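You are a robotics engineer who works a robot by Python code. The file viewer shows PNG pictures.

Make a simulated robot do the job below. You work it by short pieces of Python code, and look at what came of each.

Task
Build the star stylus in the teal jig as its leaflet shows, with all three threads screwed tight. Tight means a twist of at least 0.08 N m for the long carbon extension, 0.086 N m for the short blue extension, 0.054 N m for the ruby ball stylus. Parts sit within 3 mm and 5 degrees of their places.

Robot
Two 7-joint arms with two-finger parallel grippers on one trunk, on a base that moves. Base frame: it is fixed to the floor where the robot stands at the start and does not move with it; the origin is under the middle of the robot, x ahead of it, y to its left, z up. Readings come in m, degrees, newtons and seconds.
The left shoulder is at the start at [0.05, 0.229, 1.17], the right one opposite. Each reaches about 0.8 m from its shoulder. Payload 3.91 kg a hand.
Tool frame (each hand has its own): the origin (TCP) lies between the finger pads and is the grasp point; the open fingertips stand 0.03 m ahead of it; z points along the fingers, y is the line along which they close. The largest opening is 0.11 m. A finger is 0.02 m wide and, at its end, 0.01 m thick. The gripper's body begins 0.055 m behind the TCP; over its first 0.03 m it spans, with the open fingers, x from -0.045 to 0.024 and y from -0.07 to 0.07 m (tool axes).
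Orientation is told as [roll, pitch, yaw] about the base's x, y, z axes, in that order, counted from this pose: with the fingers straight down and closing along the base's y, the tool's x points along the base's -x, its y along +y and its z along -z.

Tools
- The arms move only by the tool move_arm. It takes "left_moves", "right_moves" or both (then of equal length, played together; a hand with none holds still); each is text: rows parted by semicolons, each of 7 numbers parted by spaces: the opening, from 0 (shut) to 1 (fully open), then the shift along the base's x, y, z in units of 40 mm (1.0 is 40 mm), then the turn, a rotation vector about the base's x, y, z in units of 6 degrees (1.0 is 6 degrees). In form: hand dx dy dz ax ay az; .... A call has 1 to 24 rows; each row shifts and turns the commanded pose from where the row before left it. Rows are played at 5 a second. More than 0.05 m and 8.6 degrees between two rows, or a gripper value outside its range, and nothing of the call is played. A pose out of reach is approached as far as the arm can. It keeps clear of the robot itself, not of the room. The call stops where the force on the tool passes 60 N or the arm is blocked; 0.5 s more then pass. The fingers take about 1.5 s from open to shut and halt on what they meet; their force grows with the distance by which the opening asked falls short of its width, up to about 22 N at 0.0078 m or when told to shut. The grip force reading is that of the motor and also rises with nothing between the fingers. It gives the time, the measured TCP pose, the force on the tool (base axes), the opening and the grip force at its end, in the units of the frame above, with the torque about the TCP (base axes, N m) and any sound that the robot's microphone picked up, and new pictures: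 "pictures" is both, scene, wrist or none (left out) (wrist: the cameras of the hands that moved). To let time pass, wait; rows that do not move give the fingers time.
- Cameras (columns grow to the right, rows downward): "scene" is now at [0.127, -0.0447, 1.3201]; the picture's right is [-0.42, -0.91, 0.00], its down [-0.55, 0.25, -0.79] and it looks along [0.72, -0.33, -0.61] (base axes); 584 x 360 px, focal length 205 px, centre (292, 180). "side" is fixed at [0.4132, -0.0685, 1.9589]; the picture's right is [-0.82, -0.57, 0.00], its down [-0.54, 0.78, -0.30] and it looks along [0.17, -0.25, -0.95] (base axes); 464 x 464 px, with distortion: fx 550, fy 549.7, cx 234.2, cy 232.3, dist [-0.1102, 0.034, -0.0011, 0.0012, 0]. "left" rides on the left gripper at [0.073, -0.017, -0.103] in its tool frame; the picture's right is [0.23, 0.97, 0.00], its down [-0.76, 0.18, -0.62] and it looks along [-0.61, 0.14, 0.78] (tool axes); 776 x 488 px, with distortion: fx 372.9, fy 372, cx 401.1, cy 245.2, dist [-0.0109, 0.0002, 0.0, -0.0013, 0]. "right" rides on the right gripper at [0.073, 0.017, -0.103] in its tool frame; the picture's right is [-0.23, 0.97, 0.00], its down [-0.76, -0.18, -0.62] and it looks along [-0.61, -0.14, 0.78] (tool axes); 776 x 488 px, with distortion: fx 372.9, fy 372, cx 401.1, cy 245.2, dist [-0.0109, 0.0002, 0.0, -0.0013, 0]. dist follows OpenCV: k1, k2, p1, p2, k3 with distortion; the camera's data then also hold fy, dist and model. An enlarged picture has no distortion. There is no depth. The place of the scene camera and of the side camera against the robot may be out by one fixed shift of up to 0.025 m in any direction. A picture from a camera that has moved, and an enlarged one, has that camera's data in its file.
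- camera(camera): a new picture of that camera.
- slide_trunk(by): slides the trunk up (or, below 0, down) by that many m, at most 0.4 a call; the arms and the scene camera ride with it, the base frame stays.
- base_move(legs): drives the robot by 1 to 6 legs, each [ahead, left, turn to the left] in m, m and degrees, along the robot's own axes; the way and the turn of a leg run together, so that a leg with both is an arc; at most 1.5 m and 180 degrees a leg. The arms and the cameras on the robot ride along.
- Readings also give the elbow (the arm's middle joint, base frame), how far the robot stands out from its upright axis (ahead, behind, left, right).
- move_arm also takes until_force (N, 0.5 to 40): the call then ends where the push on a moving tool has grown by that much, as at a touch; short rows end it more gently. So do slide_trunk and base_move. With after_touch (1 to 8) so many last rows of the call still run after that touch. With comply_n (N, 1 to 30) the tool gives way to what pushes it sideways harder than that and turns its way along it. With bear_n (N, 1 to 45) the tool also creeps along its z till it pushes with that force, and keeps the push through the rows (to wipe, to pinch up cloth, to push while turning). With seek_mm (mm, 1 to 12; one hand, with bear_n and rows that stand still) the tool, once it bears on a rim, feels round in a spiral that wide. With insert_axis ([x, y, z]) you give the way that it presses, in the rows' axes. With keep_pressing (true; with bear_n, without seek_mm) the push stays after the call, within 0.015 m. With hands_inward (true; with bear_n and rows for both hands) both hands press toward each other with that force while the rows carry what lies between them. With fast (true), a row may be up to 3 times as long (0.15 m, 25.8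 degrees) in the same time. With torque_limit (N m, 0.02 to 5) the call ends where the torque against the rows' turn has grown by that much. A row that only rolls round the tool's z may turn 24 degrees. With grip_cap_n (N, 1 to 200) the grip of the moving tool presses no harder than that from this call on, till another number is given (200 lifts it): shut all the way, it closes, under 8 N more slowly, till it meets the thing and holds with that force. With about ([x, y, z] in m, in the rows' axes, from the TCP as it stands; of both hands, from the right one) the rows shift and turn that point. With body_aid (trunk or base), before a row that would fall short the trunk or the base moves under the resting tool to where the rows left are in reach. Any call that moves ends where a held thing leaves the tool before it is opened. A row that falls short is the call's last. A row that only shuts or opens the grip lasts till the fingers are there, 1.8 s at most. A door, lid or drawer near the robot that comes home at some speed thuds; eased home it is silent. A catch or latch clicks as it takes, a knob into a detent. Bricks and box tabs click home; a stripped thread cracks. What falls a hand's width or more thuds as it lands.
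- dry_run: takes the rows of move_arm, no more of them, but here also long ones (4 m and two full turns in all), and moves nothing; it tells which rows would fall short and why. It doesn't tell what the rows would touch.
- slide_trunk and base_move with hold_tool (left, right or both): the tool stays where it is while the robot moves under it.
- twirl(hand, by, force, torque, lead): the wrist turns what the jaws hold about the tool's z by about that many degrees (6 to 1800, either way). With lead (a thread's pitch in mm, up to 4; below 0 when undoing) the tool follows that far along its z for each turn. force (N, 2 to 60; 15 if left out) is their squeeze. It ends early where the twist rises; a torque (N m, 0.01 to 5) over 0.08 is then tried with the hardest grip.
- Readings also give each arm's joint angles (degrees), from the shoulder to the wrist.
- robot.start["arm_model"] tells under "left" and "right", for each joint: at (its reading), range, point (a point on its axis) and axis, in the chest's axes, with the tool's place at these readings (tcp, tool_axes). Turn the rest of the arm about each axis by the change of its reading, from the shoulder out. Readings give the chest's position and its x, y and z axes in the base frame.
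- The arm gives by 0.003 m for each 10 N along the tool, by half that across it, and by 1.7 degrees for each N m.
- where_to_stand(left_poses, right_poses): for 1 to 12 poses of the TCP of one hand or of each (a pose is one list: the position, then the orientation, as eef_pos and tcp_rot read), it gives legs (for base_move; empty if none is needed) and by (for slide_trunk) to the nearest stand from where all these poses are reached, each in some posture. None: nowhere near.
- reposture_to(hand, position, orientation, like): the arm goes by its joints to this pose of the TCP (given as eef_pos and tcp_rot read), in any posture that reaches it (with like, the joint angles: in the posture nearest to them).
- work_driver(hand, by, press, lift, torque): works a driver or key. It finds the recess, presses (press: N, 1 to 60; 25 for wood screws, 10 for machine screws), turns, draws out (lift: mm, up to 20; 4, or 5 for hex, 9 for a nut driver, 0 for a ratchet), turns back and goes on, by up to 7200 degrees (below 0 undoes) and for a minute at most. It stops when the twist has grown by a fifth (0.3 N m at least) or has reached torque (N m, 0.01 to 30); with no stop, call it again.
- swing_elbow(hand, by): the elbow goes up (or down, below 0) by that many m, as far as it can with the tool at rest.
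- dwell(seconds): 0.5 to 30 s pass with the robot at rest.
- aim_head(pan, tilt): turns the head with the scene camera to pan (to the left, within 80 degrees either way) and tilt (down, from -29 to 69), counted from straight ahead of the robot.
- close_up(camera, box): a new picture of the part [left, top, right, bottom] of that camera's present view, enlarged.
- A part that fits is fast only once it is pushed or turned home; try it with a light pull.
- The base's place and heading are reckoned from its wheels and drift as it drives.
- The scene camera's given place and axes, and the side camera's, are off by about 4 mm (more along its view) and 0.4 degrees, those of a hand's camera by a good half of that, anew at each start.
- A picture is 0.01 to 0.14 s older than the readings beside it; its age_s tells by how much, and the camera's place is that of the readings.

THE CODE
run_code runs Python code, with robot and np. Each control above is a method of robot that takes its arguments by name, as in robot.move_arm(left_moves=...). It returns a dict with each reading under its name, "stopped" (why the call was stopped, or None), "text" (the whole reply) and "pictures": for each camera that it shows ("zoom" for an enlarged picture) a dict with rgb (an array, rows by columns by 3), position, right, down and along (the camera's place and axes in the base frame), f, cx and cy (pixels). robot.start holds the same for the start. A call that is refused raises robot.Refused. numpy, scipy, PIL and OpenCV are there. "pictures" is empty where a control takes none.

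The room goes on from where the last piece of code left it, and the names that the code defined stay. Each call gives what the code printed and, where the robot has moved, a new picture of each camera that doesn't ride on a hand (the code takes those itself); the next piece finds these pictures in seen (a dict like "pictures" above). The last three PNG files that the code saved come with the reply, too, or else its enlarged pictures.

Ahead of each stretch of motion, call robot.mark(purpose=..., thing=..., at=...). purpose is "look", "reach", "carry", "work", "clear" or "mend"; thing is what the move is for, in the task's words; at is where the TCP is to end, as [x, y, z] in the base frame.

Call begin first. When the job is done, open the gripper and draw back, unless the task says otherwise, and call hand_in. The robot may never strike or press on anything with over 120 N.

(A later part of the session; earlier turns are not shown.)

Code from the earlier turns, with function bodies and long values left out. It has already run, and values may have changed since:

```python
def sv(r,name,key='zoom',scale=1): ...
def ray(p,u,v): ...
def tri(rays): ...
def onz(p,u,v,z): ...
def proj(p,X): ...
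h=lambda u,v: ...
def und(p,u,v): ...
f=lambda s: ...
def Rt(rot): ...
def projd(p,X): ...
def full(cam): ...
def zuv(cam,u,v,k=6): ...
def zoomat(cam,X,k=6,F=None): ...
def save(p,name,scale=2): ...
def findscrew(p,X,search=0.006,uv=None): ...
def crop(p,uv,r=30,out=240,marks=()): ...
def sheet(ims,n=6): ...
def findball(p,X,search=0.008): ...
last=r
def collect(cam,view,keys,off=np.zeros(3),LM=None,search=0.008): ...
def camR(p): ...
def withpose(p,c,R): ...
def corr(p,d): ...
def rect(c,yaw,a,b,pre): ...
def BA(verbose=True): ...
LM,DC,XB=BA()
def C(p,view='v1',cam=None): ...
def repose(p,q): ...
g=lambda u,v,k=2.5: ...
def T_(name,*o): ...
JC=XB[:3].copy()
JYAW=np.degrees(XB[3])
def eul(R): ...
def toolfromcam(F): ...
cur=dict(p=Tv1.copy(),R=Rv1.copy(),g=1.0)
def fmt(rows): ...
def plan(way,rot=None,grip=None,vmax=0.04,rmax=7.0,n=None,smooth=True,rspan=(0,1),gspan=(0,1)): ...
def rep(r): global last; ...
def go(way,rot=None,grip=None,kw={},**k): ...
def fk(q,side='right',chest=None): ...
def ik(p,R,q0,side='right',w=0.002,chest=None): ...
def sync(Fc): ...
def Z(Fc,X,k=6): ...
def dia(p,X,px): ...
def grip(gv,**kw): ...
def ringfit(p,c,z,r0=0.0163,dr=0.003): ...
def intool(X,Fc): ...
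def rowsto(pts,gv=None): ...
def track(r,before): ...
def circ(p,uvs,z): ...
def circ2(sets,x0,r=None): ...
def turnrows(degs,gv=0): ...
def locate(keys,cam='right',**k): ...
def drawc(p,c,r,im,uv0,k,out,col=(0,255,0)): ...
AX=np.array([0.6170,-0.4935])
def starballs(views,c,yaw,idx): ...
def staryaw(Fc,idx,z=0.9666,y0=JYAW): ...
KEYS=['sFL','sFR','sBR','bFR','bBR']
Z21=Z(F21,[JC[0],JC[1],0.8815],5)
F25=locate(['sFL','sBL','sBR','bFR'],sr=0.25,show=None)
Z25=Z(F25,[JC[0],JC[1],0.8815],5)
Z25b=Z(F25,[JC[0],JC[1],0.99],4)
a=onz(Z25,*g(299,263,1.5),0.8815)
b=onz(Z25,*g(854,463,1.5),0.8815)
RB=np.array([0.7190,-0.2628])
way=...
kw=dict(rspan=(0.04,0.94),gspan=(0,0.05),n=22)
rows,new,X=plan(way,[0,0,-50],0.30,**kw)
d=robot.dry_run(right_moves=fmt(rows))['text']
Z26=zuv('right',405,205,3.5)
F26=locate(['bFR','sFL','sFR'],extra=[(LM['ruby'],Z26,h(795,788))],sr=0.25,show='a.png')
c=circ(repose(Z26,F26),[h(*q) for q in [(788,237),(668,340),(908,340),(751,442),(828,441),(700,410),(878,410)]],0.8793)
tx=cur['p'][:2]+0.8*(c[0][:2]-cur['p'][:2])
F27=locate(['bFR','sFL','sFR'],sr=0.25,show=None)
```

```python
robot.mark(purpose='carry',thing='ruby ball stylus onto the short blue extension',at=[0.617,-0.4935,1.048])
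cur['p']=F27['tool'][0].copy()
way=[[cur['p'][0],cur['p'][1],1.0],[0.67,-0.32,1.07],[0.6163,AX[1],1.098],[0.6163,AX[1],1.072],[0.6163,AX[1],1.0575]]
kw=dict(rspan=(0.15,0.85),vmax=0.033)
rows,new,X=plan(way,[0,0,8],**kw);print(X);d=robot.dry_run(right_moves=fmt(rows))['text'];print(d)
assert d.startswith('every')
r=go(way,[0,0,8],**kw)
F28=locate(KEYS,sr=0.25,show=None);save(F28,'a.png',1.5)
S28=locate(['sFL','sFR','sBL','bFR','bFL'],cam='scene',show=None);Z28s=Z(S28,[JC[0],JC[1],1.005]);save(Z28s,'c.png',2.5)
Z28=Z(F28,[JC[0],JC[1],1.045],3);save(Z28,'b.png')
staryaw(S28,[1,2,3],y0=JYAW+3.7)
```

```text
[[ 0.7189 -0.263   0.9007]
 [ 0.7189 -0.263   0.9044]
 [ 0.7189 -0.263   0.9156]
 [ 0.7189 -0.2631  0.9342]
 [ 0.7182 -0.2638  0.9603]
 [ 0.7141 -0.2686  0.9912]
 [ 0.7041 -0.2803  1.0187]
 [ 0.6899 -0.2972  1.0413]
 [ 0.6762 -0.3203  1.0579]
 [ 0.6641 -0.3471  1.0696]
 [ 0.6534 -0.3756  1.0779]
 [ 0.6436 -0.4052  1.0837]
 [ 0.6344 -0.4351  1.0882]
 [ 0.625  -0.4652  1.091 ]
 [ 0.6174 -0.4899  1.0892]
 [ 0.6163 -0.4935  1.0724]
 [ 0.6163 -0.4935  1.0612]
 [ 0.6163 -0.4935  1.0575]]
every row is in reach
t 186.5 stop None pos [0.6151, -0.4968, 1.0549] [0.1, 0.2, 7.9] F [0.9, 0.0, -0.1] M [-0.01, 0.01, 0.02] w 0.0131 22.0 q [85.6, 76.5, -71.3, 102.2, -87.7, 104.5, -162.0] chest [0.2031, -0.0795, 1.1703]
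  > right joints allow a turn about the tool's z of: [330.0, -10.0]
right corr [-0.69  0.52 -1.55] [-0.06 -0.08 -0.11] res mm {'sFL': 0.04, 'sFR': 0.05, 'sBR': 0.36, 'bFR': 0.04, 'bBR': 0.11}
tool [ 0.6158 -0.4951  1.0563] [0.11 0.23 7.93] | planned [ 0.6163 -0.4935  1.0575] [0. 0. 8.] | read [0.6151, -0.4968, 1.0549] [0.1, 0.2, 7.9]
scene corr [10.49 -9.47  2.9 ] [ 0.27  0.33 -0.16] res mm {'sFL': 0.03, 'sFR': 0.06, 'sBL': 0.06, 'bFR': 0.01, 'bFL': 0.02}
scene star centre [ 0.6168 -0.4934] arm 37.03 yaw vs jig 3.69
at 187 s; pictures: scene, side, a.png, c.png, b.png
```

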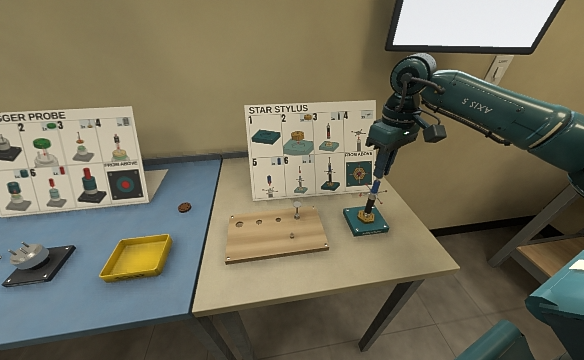

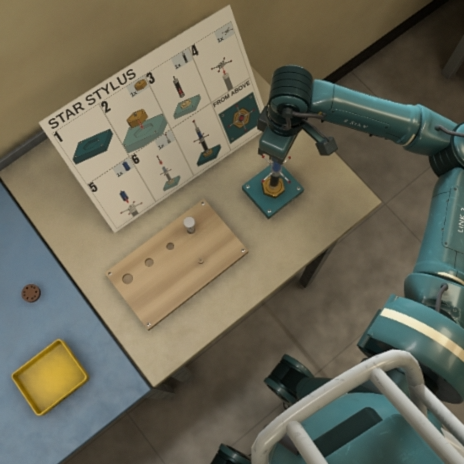

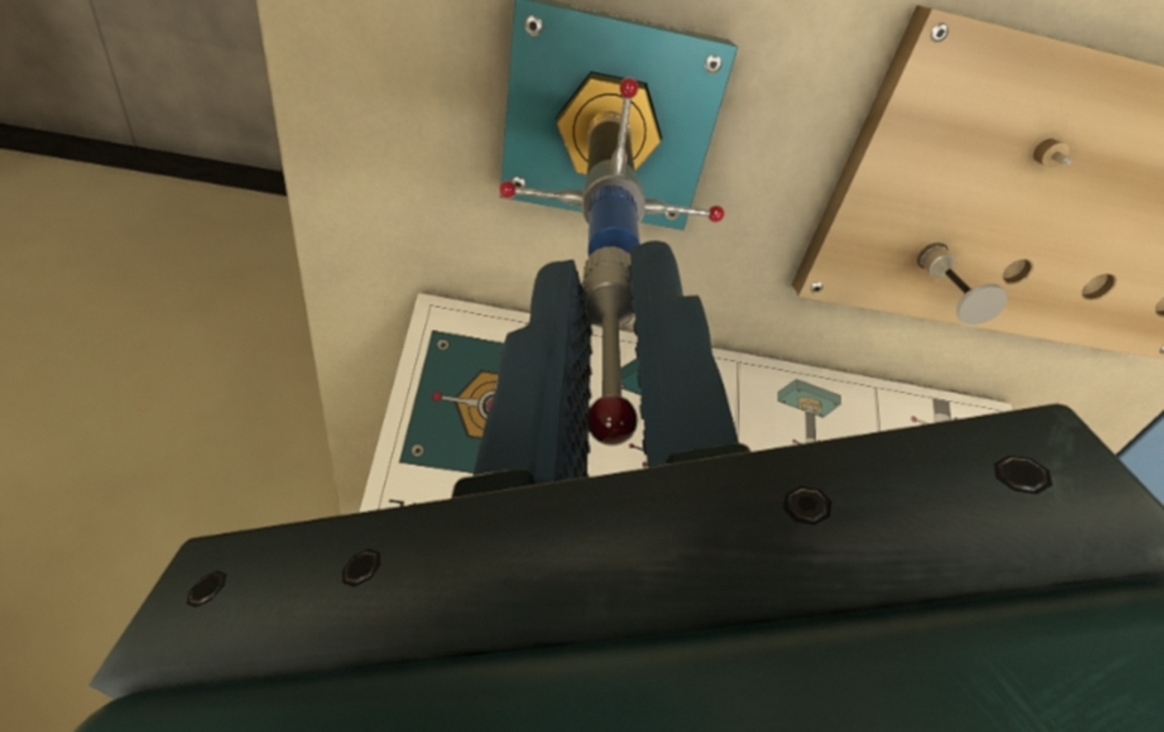

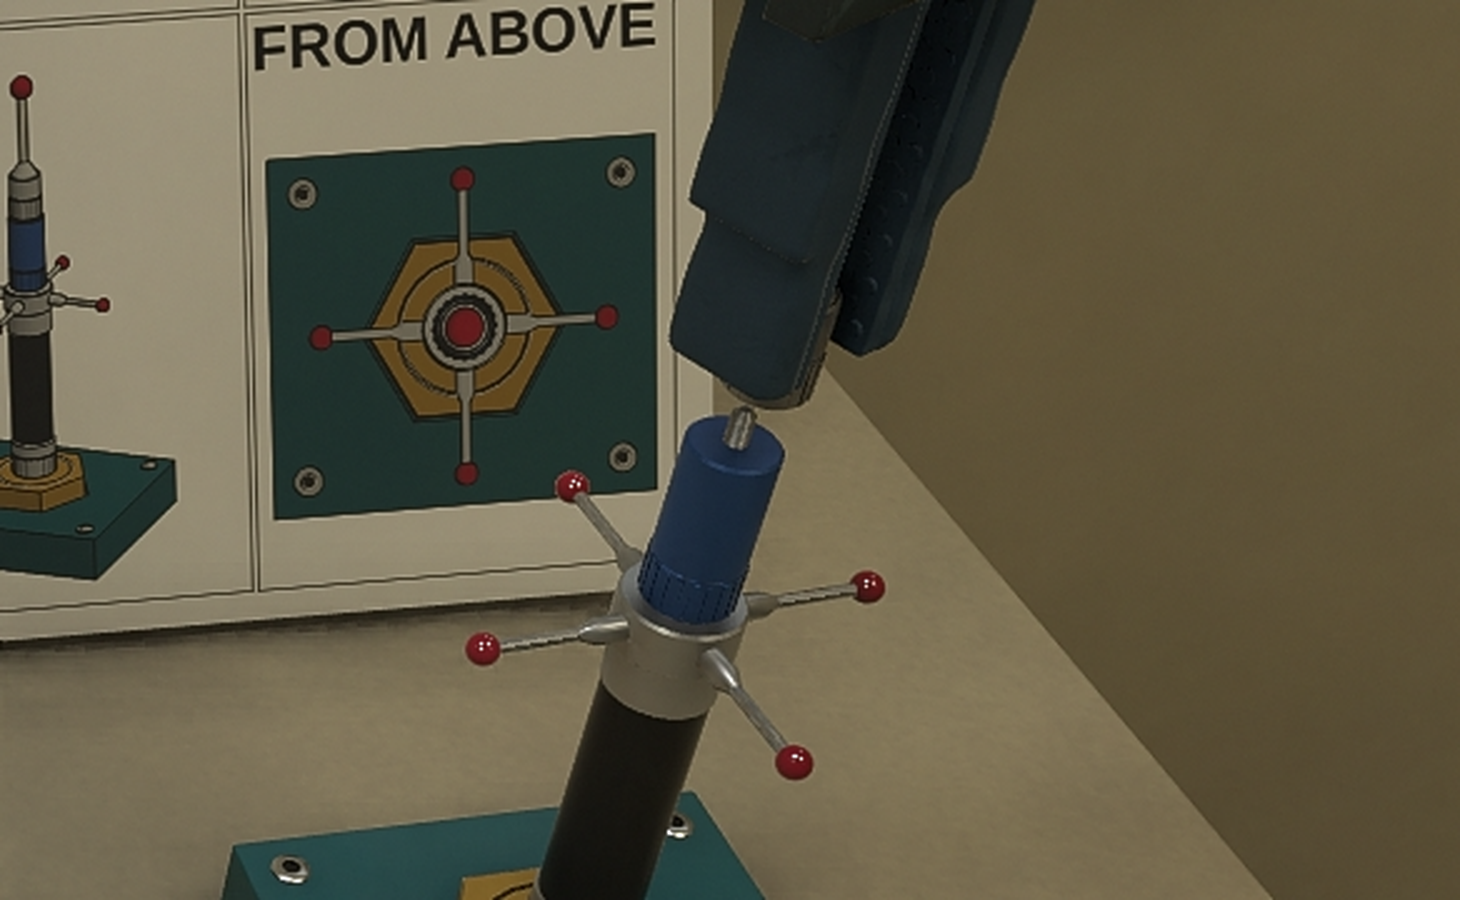

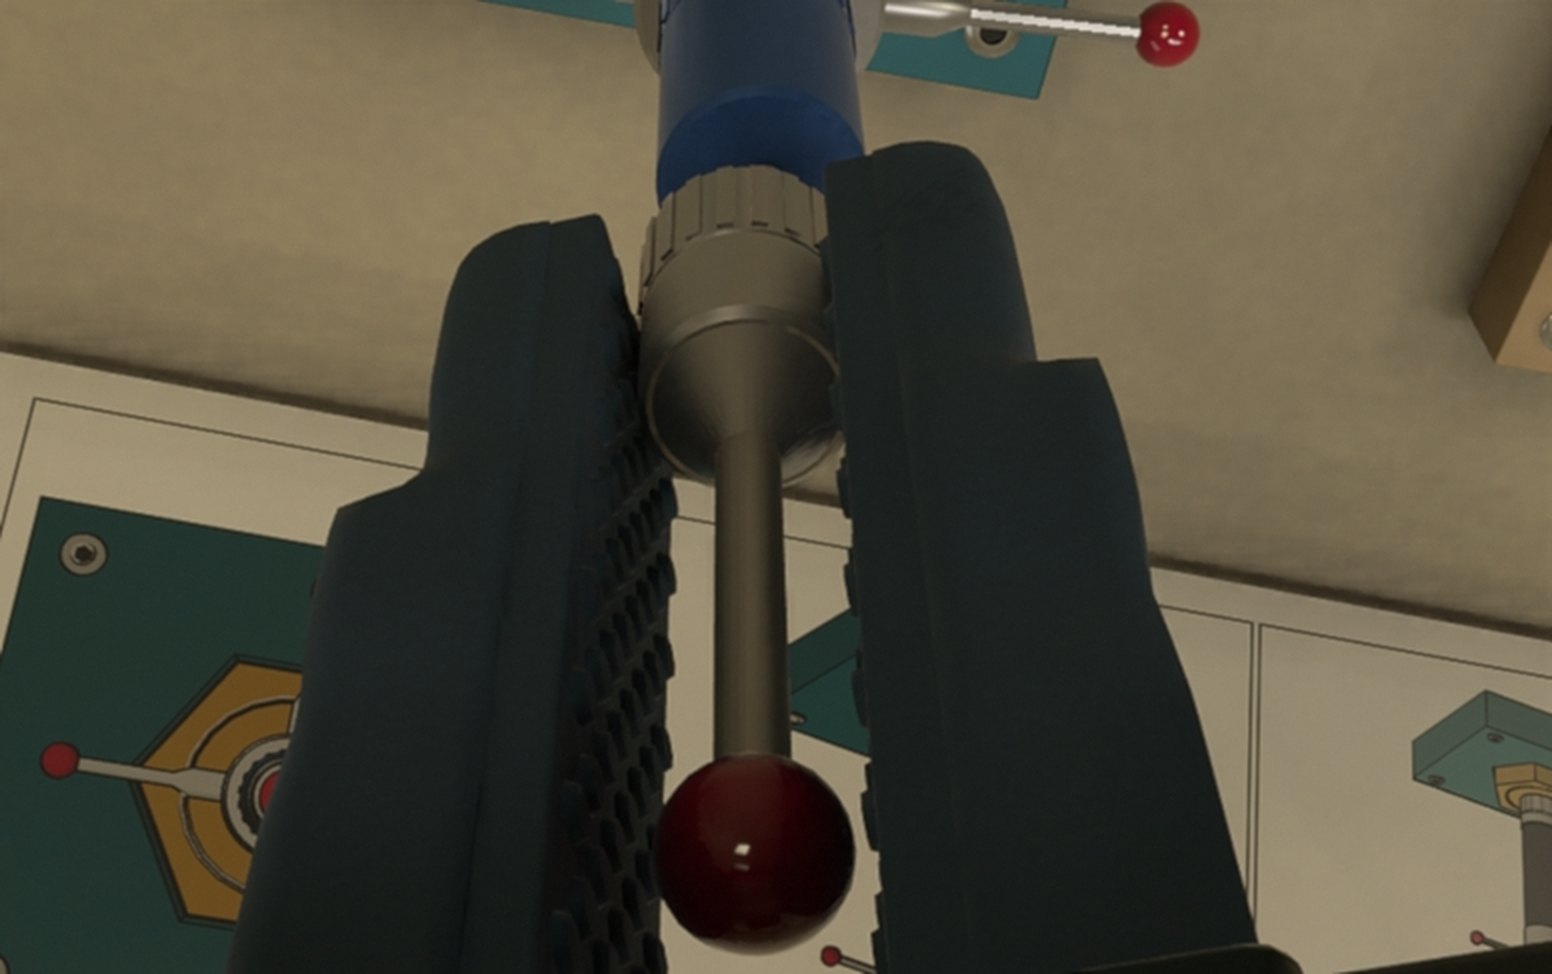

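```python
K2=['sFL','sFR','bFR','bBR']
F28=locate(K2,sr=0.25,show=None);Z28=repose(Z28,F28)
b_=circ2([(Z28,[h(*q) for q in [(650,219),(666,194),(693,177),(724,167),(760,165),(792,175),(818,191)]]),(Z28s,[g(*q) for q in [(724,382),(735,396),(755,406),(775,408),(795,406),(808,398)]])],[JC[0],JC[1],1.018],r=0.0072);print(b_,intool(b_[0],F28))
zs=F28['tool'][0][2]-0.0214
a=circ(Z28,[h(*q) for q in [(745,306),(690,321),(655,352),(641,400),(715,485),(781,485),(825,459),(800,320)]],zs);print(a,intool(a[0],F28))
X=onz(Z28,*h(755,852),zs+0.0436);print(X,intool(X,F28))
print('blue',circ(Z28,[h(*q) for q in [(762,96),(715,106),(680,133),(665,175),(810,108),(845,140)]],1.0053),onz(Z28s,*g(746,410),1.0123))
save(np.zeros((8,8,3),np.uint8),'a.png',1)
```

```text
right corr [-0.68  0.59 -1.39] [-0.08 -0.07 -0.13] res mm {'sFL': 0.03, 'sFR': 0.03, 'bFR': 0.04, 'bBR': 0.05}
tool [ 0.6158 -0.4951  1.0565] [0.09 0.25 7.92] | planned [ 0.6163 -0.4935  1.0575] [0. 0. 8.] | read [0.6151, -0.4968, 1.0549] [0.1, 0.2, 7.9]
(array([ 0.6157, -0.495 ,  1.0185]), 14.4, np.float64(0.32)) [-0.0001  0.0001  0.0379]
(array([ 0.617 , -0.4951,  1.0351]), np.float64(13.78), np.float64(0.08)) [-0.0013 -0.0002  0.0214]
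[ 0.6156 -0.4951  1.0787] [ 0.0003  0.0001 -0.0222]
blue (array([ 0.6168, -0.4938,  1.0053]), np.float64(14.47), np.float64(0.1)) [ 0.6169 -0.4938  1.0123]
at 187 s; pictures: a.png
```

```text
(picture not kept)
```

```python
goal=np.array([0.6168,-0.4937])
cur['p']=F28['tool'][0].copy()
tx=cur['p'][:2]+0.7*(goal-cur['p'][:2])
r=robot.move_arm(right_moves=fmt(rowsto([[*(tx*.6+cur['p'][:2]*.4),1.0548],[*tx,1.0530]])));rep(r)
F29=locate(K2,sr=0.25,show=None);cur['p']=F29['tool'][0].copy()
err=goal-cur['p'][:2];print(err)
tx=cur['p'][:2]+0.8*err;z0=cur['p'][2]
zs=list(np.arange(z0-0.0006,1.0440,-0.0007))
r=robot.move_arm(right_moves=fmt(rowsto([[*tx,z] for z in zs])),until_force=2.5);rep(r)
F30=locate(K2,sr=0.25,show=None);cur['p']=F30['tool'][0].copy()
S30=locate(['sFL','sFR','sBL','bFR','bFL'],cam='scene',show=None);Z30s=Z(S30,[JC[0],JC[1],1.0]);save(Z30s,'c.png',2)
Z30=Z(F30,[JC[0],JC[1],1.035],3);save(Z30,'b.png',1.5)
staryaw(S30,[1,2,3],y0=JYAW+3)
```

```text
t 187.3 stop None pos [0.6169, -0.4938, 1.0515] [0.1, 0.2, 7.9] F [1.0, -0.8, -0.2] M [0.02, -0.02, 0.01] w 0.0131 22.0 q [85.3, 76.2, -71.4, 102.1, -87.9, 104.1, -161.8] chest [0.203, -0.0795, 1.1703]
  > right joints allow a turn about the tool's z of: [330.0, -10.0]
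right corr [0.42 0.06 0.88] [-0.13  0.07 -0.14] res mm {'sFL': 0.04, 'sFR': 0.01, 'bFR': 0.04, 'bBR': 0.04}
tool [ 0.6177 -0.4935  1.0544] [0.11 0.18 7.91] | planned [ 0.6158 -0.4951  1.0565] [0. 0. 8.] | read [0.6169, -0.4938, 1.0515] [0.1, 0.2, 7.9]
[-0.0009 -0.0002]
t 190.3 stop stopped in row 12 (right hand): the force on the tool changed by as much as was asked; the commanded pose now lies on the row's line, as far along as the tool got pos [0.616, -0.4937, 1.0442] [0.1, 0.1, 7.8] F [0.1, -0.2, 0.5] M [0.0, -0.04, -0.01] w 0.0131 22.2 q [84.5, 76.5, -71.6, 102.7, -88.2, 103.0, -161.7] chest [0.203, -0.0795, 1.1703]
  > right joints allow a turn about the tool's z of: [330.0, -10.0]
  > stopped in row 12 (right hand): the force on the tool changed by as much as was asked; the commanded pose now lies on the row's line, as far along as the tool got
right corr [1.52 0.58 0.37] [-0.13  0.06 -0.08] res mm {'sFL': 0.05, 'sFR': 0.01, 'bFR': 0.02, 'bBR': 0.02}
tool [ 0.6169 -0.4929  1.0474] [0.08 0.16 7.89] | planned [ 0.6177 -0.4935  1.0544] [0. 0. 8.] | read [0.616, -0.4937, 1.0442] [0.1, 0.1, 7.8]
scene corr [10.49 -9.41  2.87] [ 0.27  0.33 -0.16] res mm {'sFL': 0.03, 'sFR': 0.01, 'sBL': 0.04, 'bFR': 0.0, 'bFL': 0.01}
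scene star centre [ 0.6171 -0.4927] arm 37.12 yaw vs jig 3.18
at 190 s; pictures: scene, side, c.png, b.png
```

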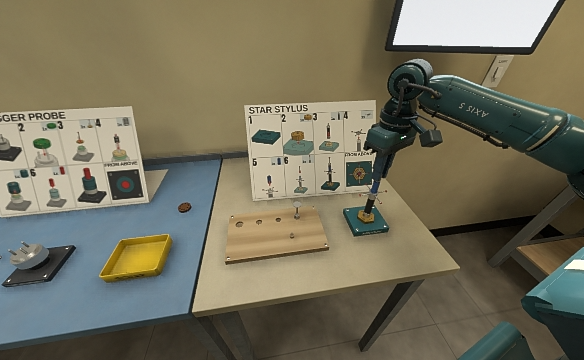

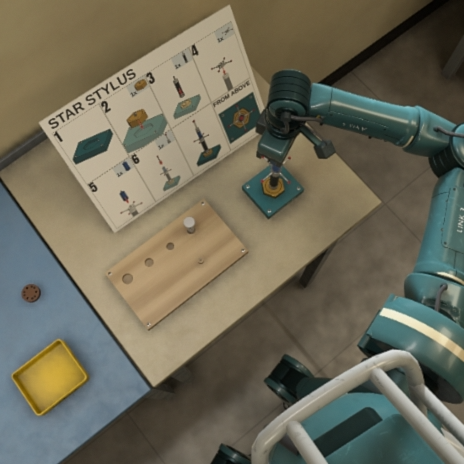

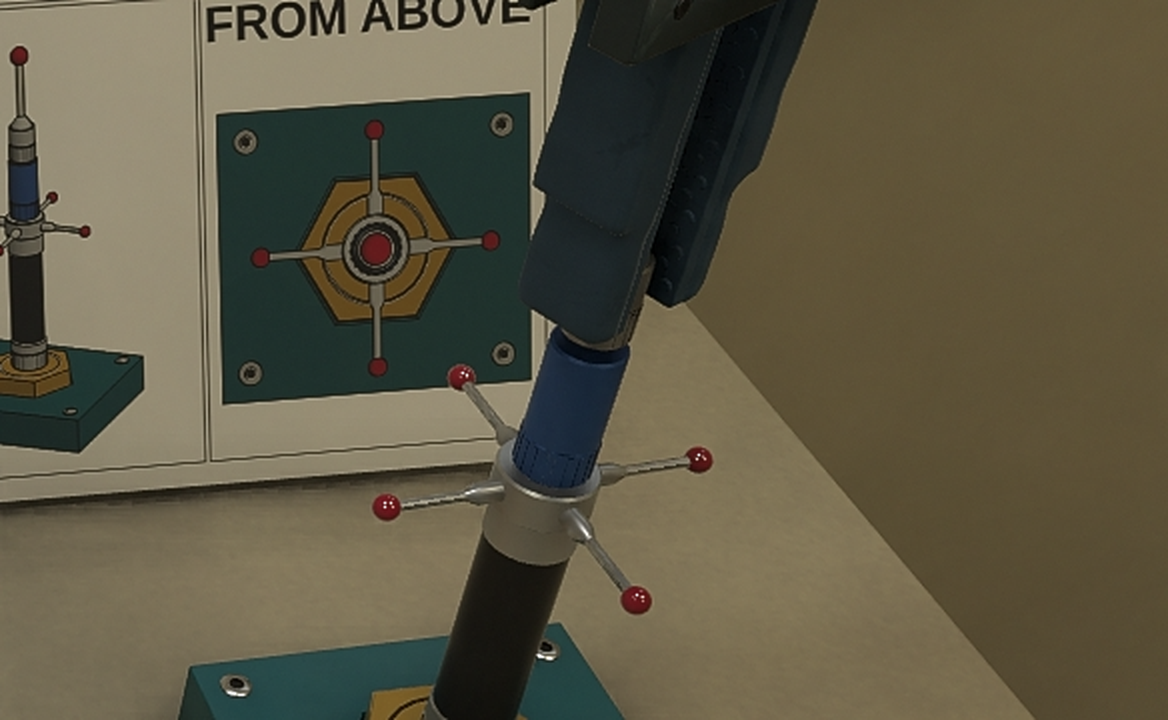

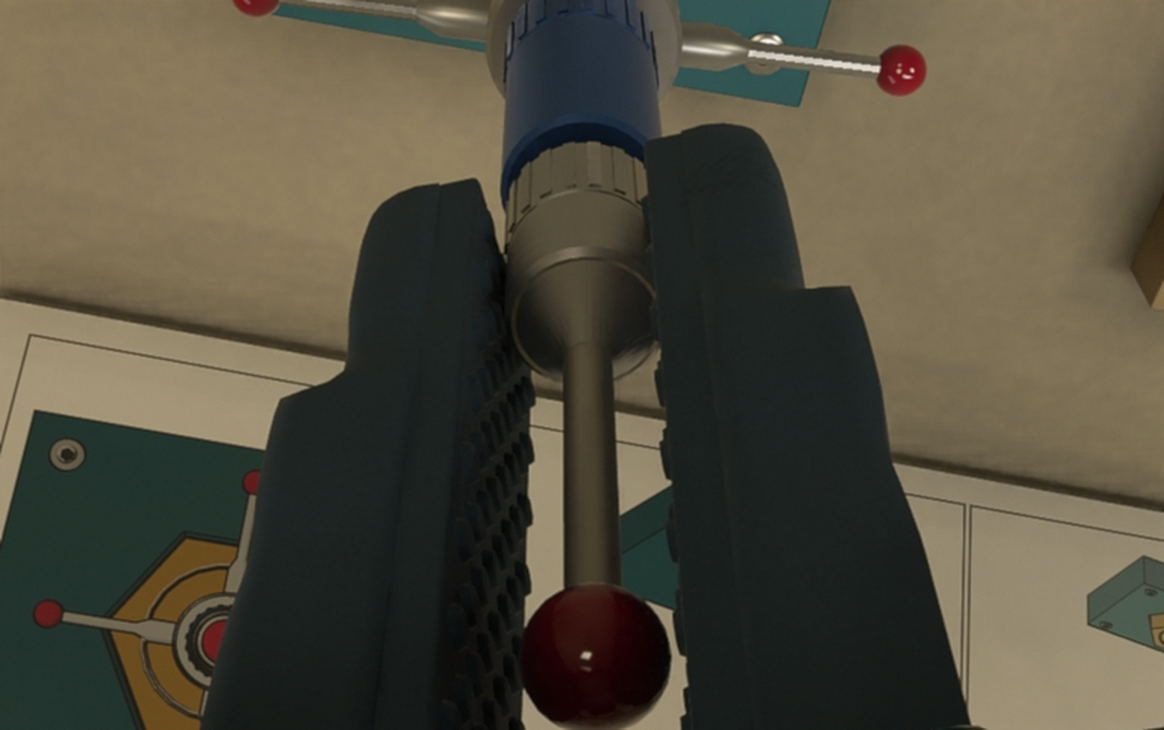

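```python
robot.mark(purpose='work',thing='screw the ruby ball stylus tight',at=[0.617,-0.4935,1.0445])
rows=turnrows([8,16]+[22]*12+[14]);rows[0][2]=-0.0003/0.04
r=robot.move_arm(right_moves=fmt(rows),bear_n=2.5,torque_limit=0.07);rep(r)
F31=locate(['sFL','sFR','sBR','bFR'],sr=0.25,show='a.png');print(F31['tool'][0]-F30['tool'][0])
S31=locate(['sFL','sFR','sBL','bFR','bFL'],cam='scene',show=None);Z31s=Z(S31,[JC[0],JC[1],1.0]);save(Z31s,'c.png',2)
staryaw(S31,[1,2,3],y0=JYAW+2.5)
save(Z(F31,[JC[0],JC[1],1.035],3),'b.png',1.5)
```

```text
t 194.0 stop None pos [0.6151, -0.4935, 1.0447] [-0.3, 0.2, 65.9] F [0.3, -0.8, 2.9] M [0.03, 0.01, 0.01] w 0.0131 21.6 q [76.5, 76.0, -62.3, 103.1, -90.2, 104.8, 140.6] chest [0.2029, -0.0794, 1.1703]
  > right joints allow a turn about the tool's z of: [30.0, -310.0]
right corr [1.99 0.95 0.21] [-0.11 -0.16 -0.06] res mm {'sFL': 0.02, 'sBR': 0.01, 'bFR': 0.01}
tool [ 0.616  -0.4928  1.0468] [-0.41  0.12 65.89] | planned [ 0.6169 -0.4929  1.0474] [0. 0. 8.] | read [0.6151, -0.4935, 1.0447] [-0.3, 0.2, 65.9]
[-0.001   0.0001 -0.0007]
scene corr [10.55 -9.42  2.85] [ 0.27  0.34 -0.17] res mm {'sFL': 0.02, 'sFR': 0.0, 'sBL': 0.03, 'bFR': 0.01, 'bFL': 0.0}
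scene star centre [ 0.6166 -0.4928] arm 37.2 yaw vs jig 2.19
at 194 s; pictures: scene, side, a.png, c.png, b.png
```

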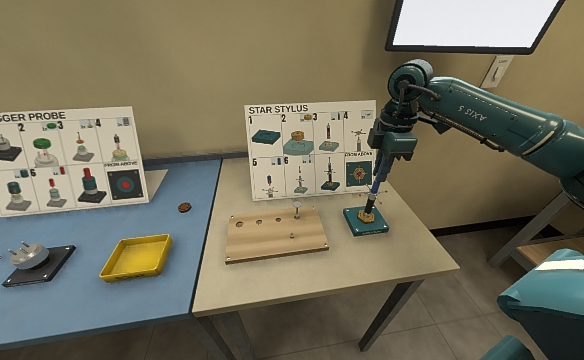

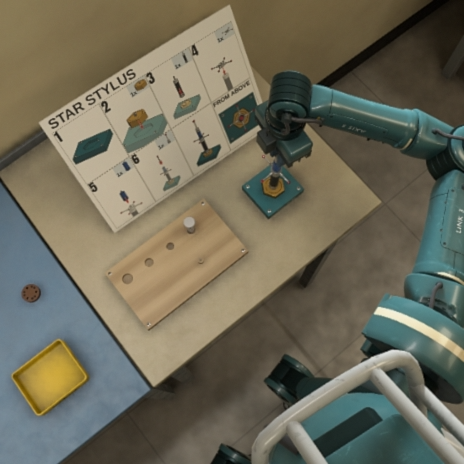

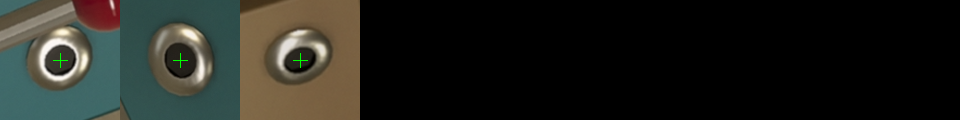

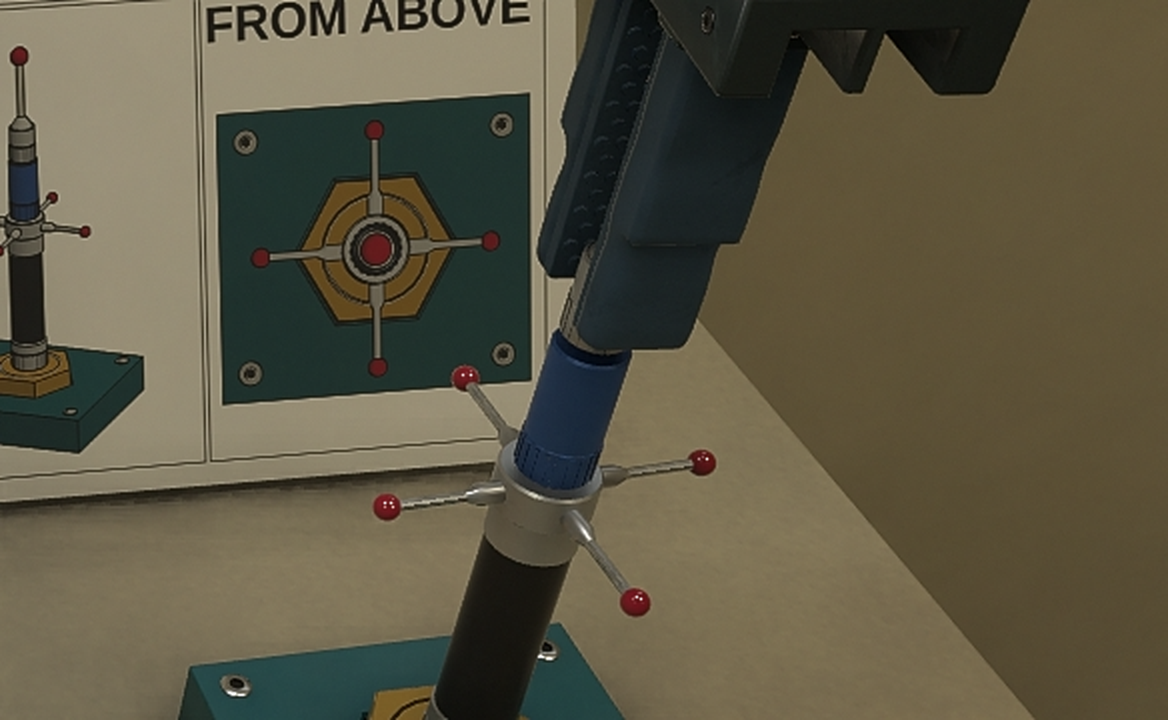

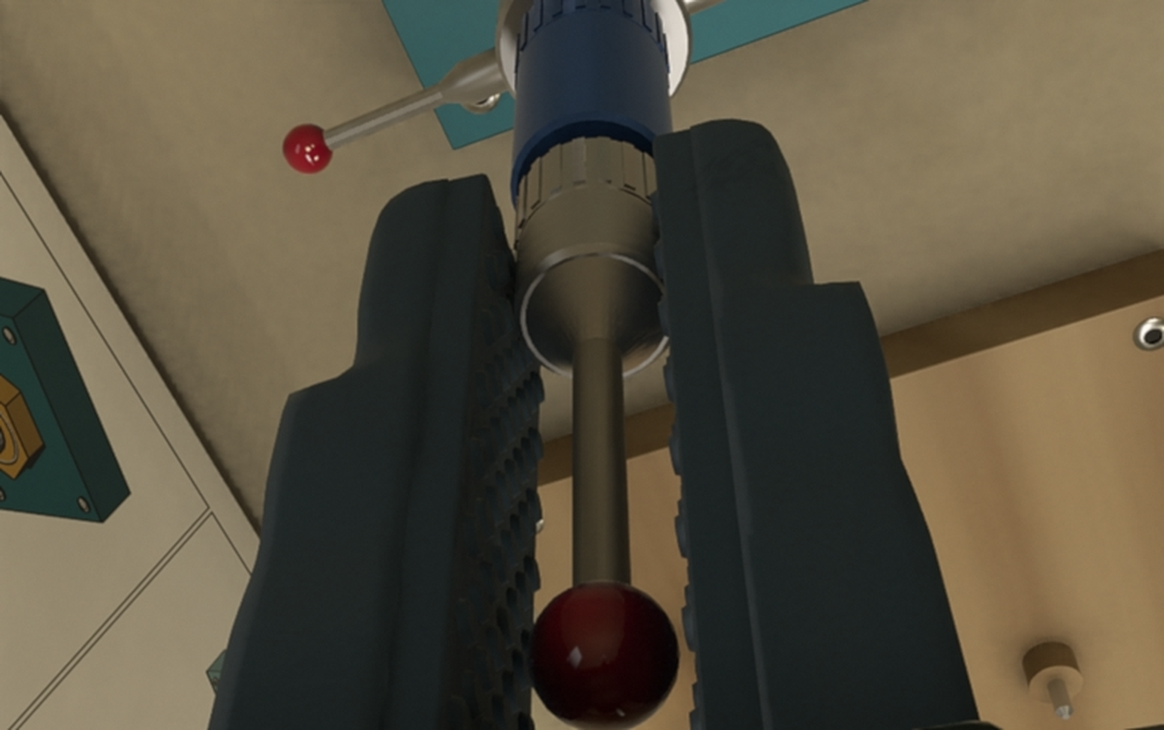

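```python
rows=turnrows([8,8]);rows[0][1]=0.0005/0.04;rows[0][2]=-0.0004/0.04
r=robot.move_arm(right_moves=fmt(rows));rep(r)
r=robot.twirl(hand='right',by=1500,force=14,torque=0.082,lead=0.7);rep(r)
S32=locate(['sFL','sFR','sBL','bFR','bFL'],cam='scene',show=None);Z32s=Z(S32,[JC[0],JC[1],0.985],4);save(Z32s,'c.png',2.5)
save(full('right'),'b.png',1.5)
staryaw(S32,[1,2,3],y0=JYAW+2.5)
```

```text
t 194.7 stop None pos [0.6156, -0.494, 1.0446] [0.0, 0.1, 50.0] F [-0.4, -0.3, 2.3] M [0.01, -0.03, -0.01] w 0.0131 22.1 q [76.1, 75.7, -61.9, 102.7, -90.1, 105.1, 156.3] chest [0.2028, -0.0794, 1.1703]
  > right joints allow a turn about the tool's z of: [10.0, -320.0]
t 250.7 stop the twist at the wrist rose to the torque asked for pos [0.6161, -0.4944, 1.0424] [-0.1, -0.4, -104.6] F [0.4, -0.2, -0.4] M [0.02, 0.01, 0.02] w 0.022 0.0 q [57.9, 71.4, -39.2, 102.9, -95.8, 111.9, -49.6] chest [0.203, -0.0795, 1.1703]
  > fingers rolled: 1114.0
  > strokes: 10
  > stopped: the twist at the wrist rose to the torque asked for
scene corr [10.55 -9.37  2.86] [ 0.26  0.33 -0.16] res mm {'sFL': 0.04, 'sFR': 0.02, 'sBL': 0.05, 'bFR': 0.01, 'bFL': 0.01}
scene star centre [ 0.6169 -0.4933] arm 37.04 yaw vs jig 4.62
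at 251 s; pictures: scene, side, c.png, b.png
```

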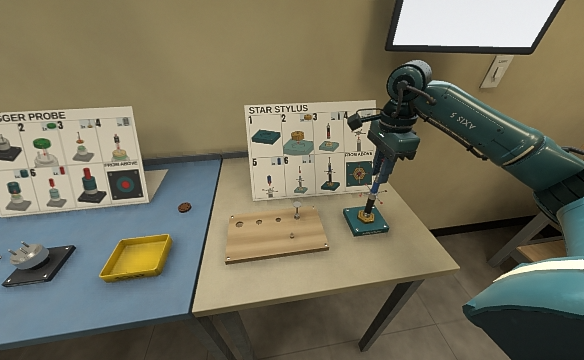

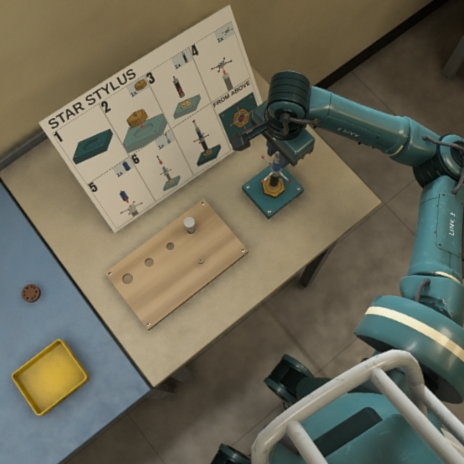

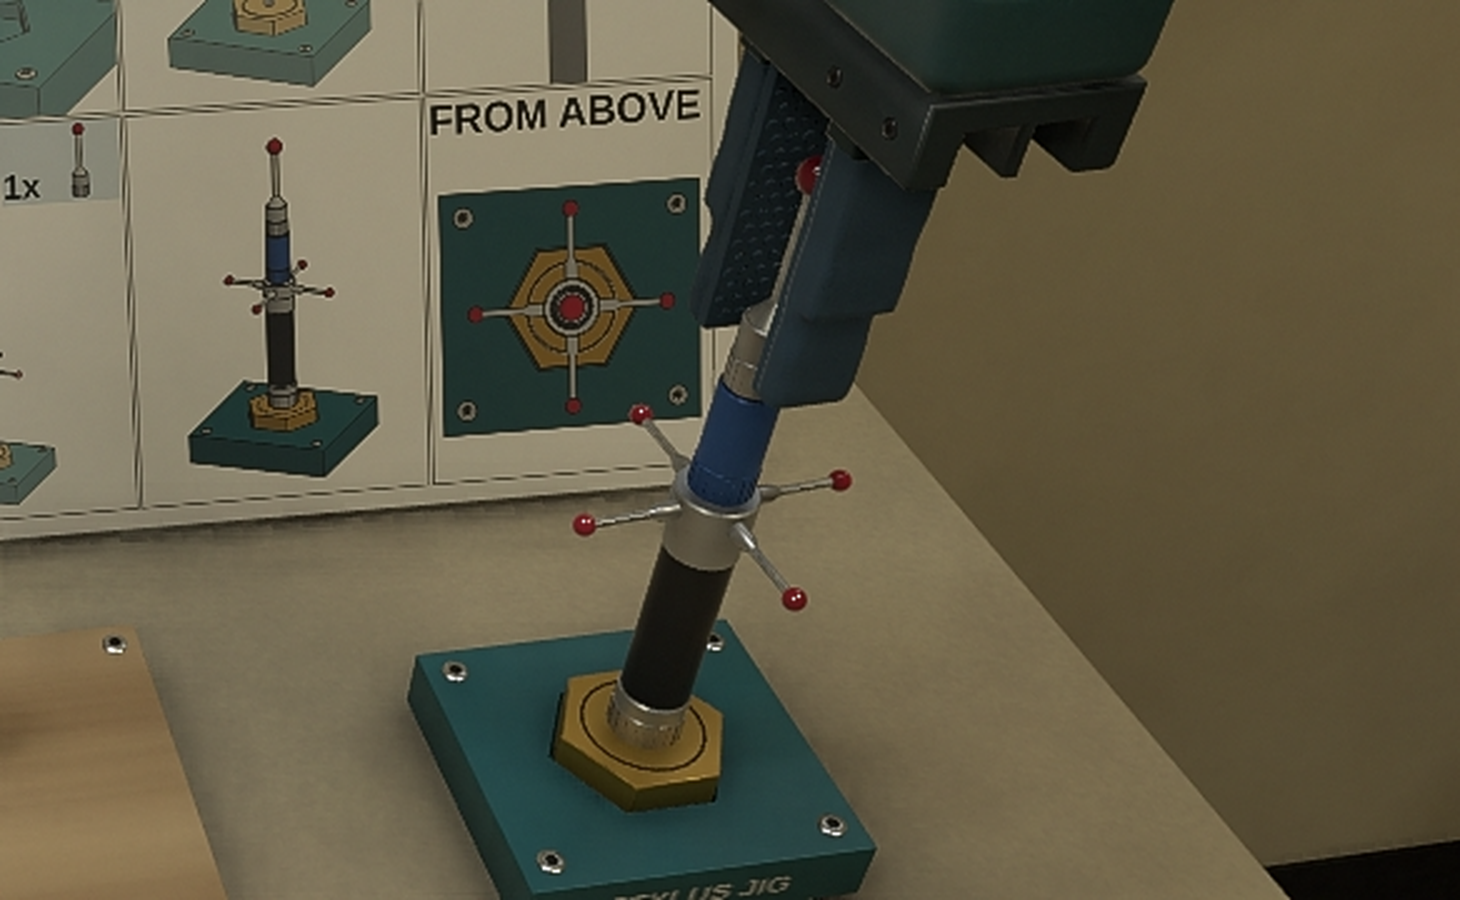

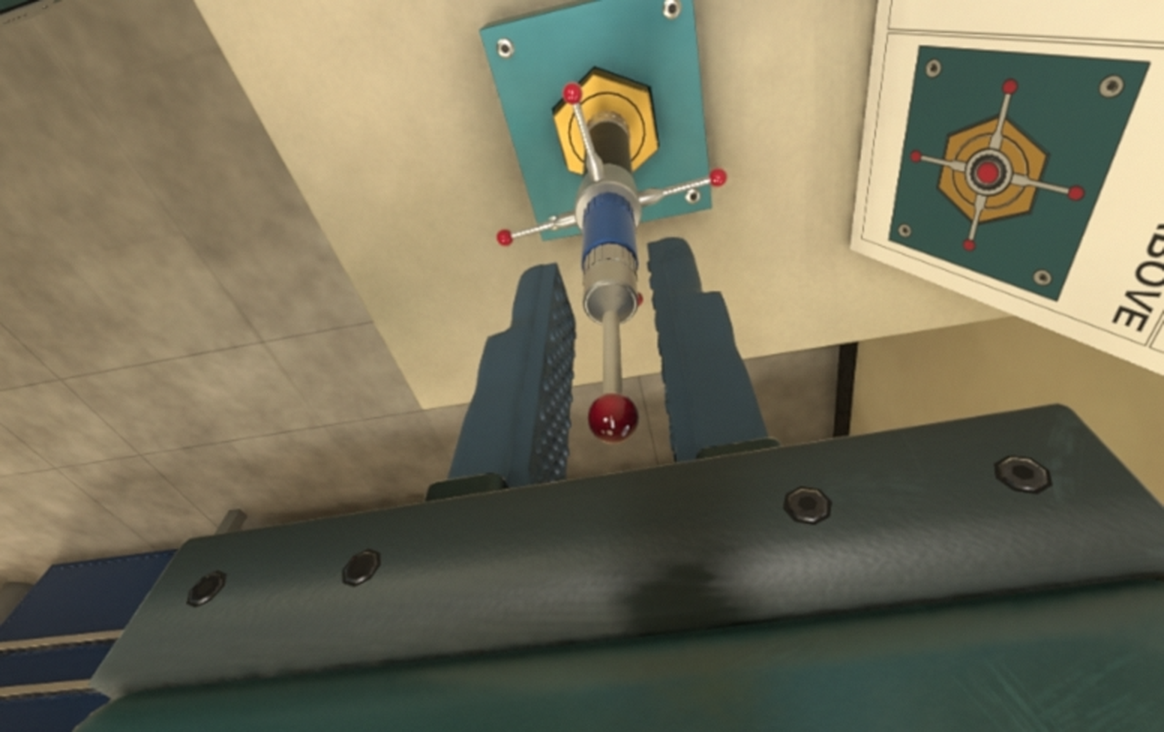

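```python
F32=locate(['sFL','sBR'],sr=0.2,show=None)
Zk0=zuv('right',405,160,6);save(Zk0,'a.png',1.5)
robot.mark(purpose='work',thing='check the twist of the ruby ball stylus and square the star',at=[0.617,-0.4935,1.0445])
r=grip(0,grip_cap_n=200)
r=robot.dwell(seconds=2);rep(r)
r=robot.move_arm(right_moves=fmt(turnrows([1,1,0.8,0.5,0.5,0.4]+[0]*8)));rep(r)
Zk1=zuv('right',405,160,6);save(Zk1,'b.png',1.5)
S33=locate(['sFL','sFR','sBL','bFR','bFL'],cam='scene',show=None);staryaw(S33,[1,2,3],y0=JYAW+2.5)
```

```text
right corr [-0.11  2.21 -0.98] [ 0.1  -0.   -0.08] res mm {'sFL': 0.01, 'sBR': 0.01}
tool [ 0.6169 -0.4938  1.0454] [  -0.09   -0.31 -104.51] | planned [ 0.6169 -0.4929  1.0474] [0. 0. 8.] | read [0.6161, -0.4944, 1.0424] [-0.1, -0.4, -104.6]
t 251.5 stop None pos [0.6161, -0.4944, 1.0424] [-0.1, -0.4, -104.6] F [1.2, 0.5, -1.1] M [0.02, 0.01, -0.01] w 0.0131 22.2 q [57.9, 71.4, -39.2, 102.9, -95.8, 111.9, -49.6] chest [0.203, -0.0795, 1.1703]
  > right joints allow a turn about the tool's z of: [220.0, -120.0]
t 253.5 stop None pos [0.6161, -0.4944, 1.0424] [-0.1, -0.4, -104.6] F [-0.1, 0.5, 0.4] M [-0.01, 0.03, -0.02] w 0.0131 22.0 q [57.9, 71.4, -39.2, 102.9, -95.8, 111.9, -49.6] chest [0.203, -0.0795, 1.1703]
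t 256.4 stop None pos [0.6159, -0.4949, 1.0425] [-0.2, -0.4, -108.3] F [0.6, 0.6, 0.2] M [0.09, 0.02, -0.01] w 0.0131 22.5 q [60.6, 72.4, -42.6, 102.8, -94.7, 110.7, -45.6] chest [0.203, -0.0795, 1.1699]
  > right joints allow a turn about the tool's z of: [210.0, -120.0]
scene corr [10.24 -9.44  2.61] [ 0.26  0.28 -0.17] res mm {'sFL': 0.02, 'sFR': 0.02, 'sBL': 0.01, 'bFR': 0.04, 'bFL': 0.01}
scene star centre [ 0.6167 -0.4937] arm 37.02 yaw vs jig 0.62
at 256 s; pictures: scene, side, a.png, b.png
```

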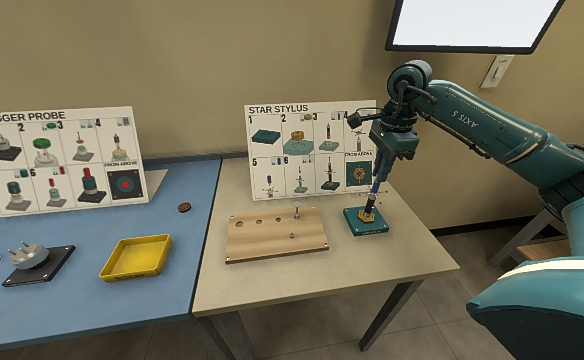

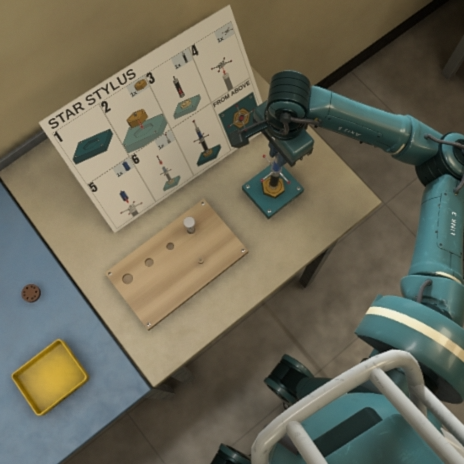

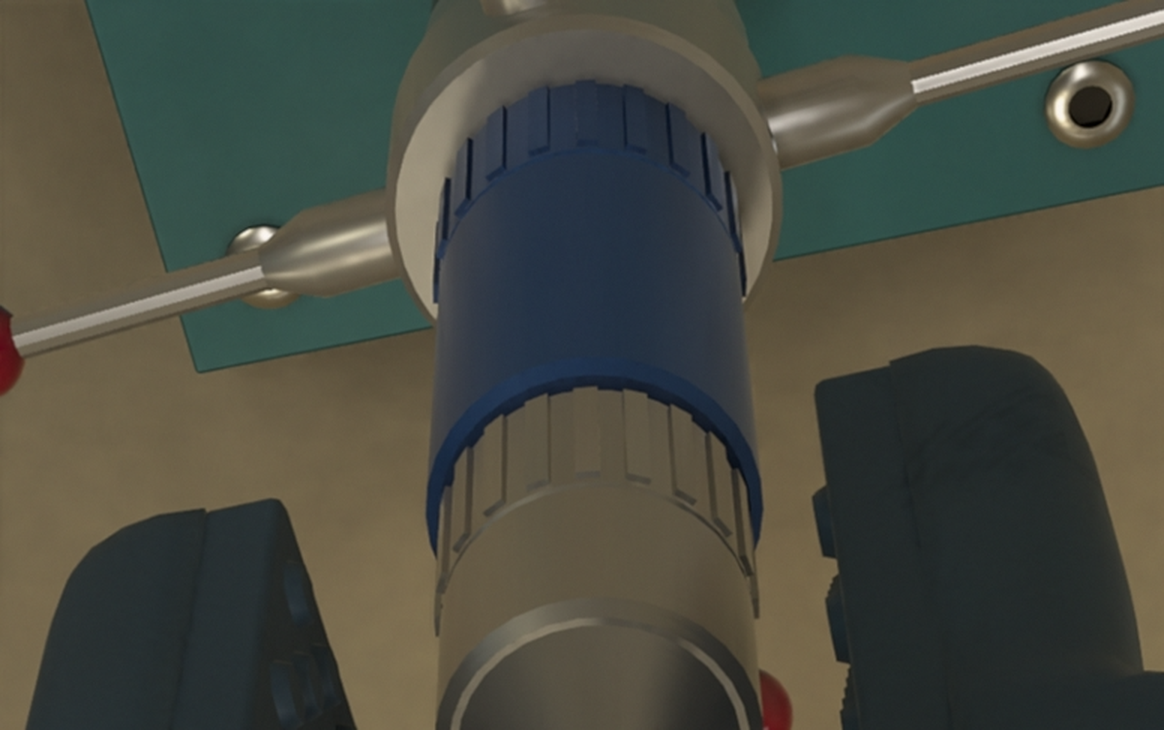

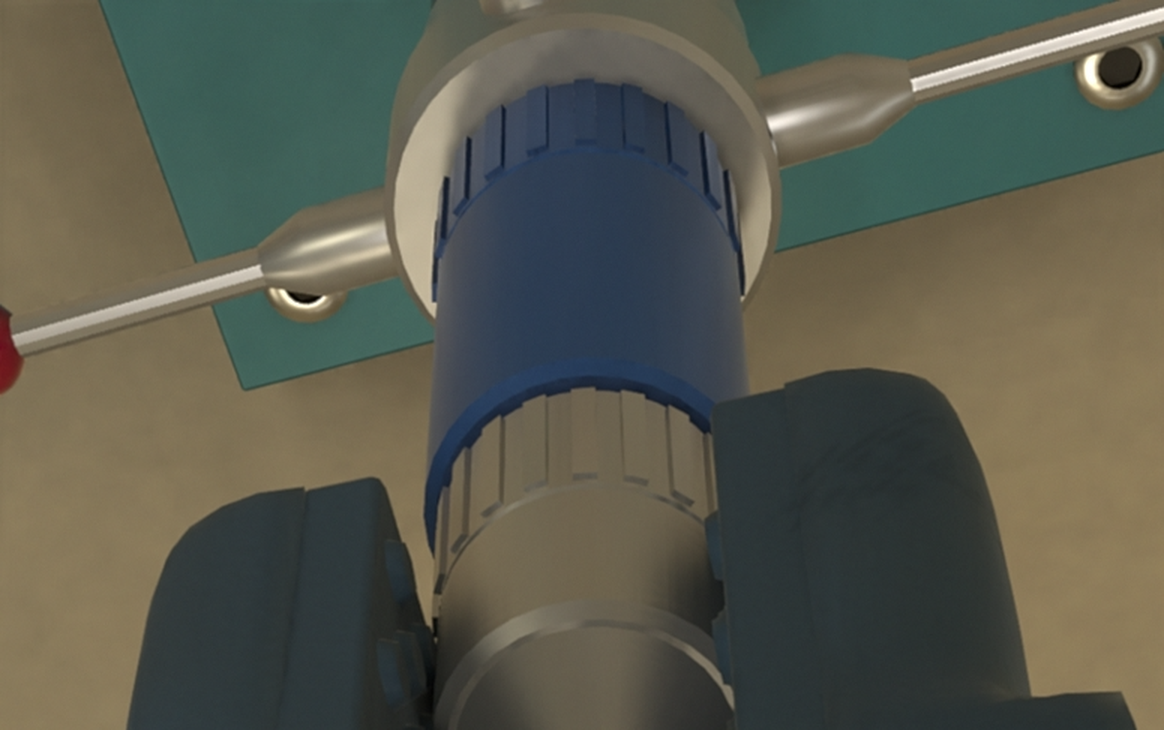

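```python
def mz(n=8):
    v=[robot.dwell(seconds=0.5)['right_torque'][2] for _ in range(n)];print('Mz',np.round(np.mean(v),3),v);return np.mean(v)
print(list(robot.camera(camera='right').keys()))
r=robot.move_arm(right_moves=fmt(turnrows([0.4]*8)),torque_limit=0.07);rep(r)
mz(6)
Zk2=zuv('right',405,160,6);save(Zk2,'b.png',1.5)
S34=locate(['sFL','sFR','sBL','bFR','bFL'],cam='scene',show=None);staryaw(S34,[1,2,3],y0=JYAW+0.5)
```

```text
['stopped', 'text', 'taken', 'pictures']
t 259.4 stop None pos [0.6161, -0.4944, 1.0424] [-0.1, -0.3, -111.4] F [1.0, 0.7, 0.6] M [0.04, 0.0, 0.09] w 0.0131 22.3 q [60.6, 72.3, -42.6, 102.8, -94.7, 110.8, -42.5] chest [0.203, -0.0795, 1.1699]
  > right joints allow a turn about the tool's z of: [210.0, -130.0]
Mz 0.038 [0.03, 0.01, 0.07, 0.02, 0.04, 0.06]
scene corr [10.25 -9.41  2.66] [ 0.27  0.29 -0.16] res mm {'sFL': 0.0, 'sFR': 0.02, 'sBL': 0.02, 'bFR': 0.02, 'bFL': 0.01}
scene star centre [ 0.6169 -0.4933] arm 37.0 yaw vs jig 0.49
at 262 s; pictures: scene, side, b.png
```

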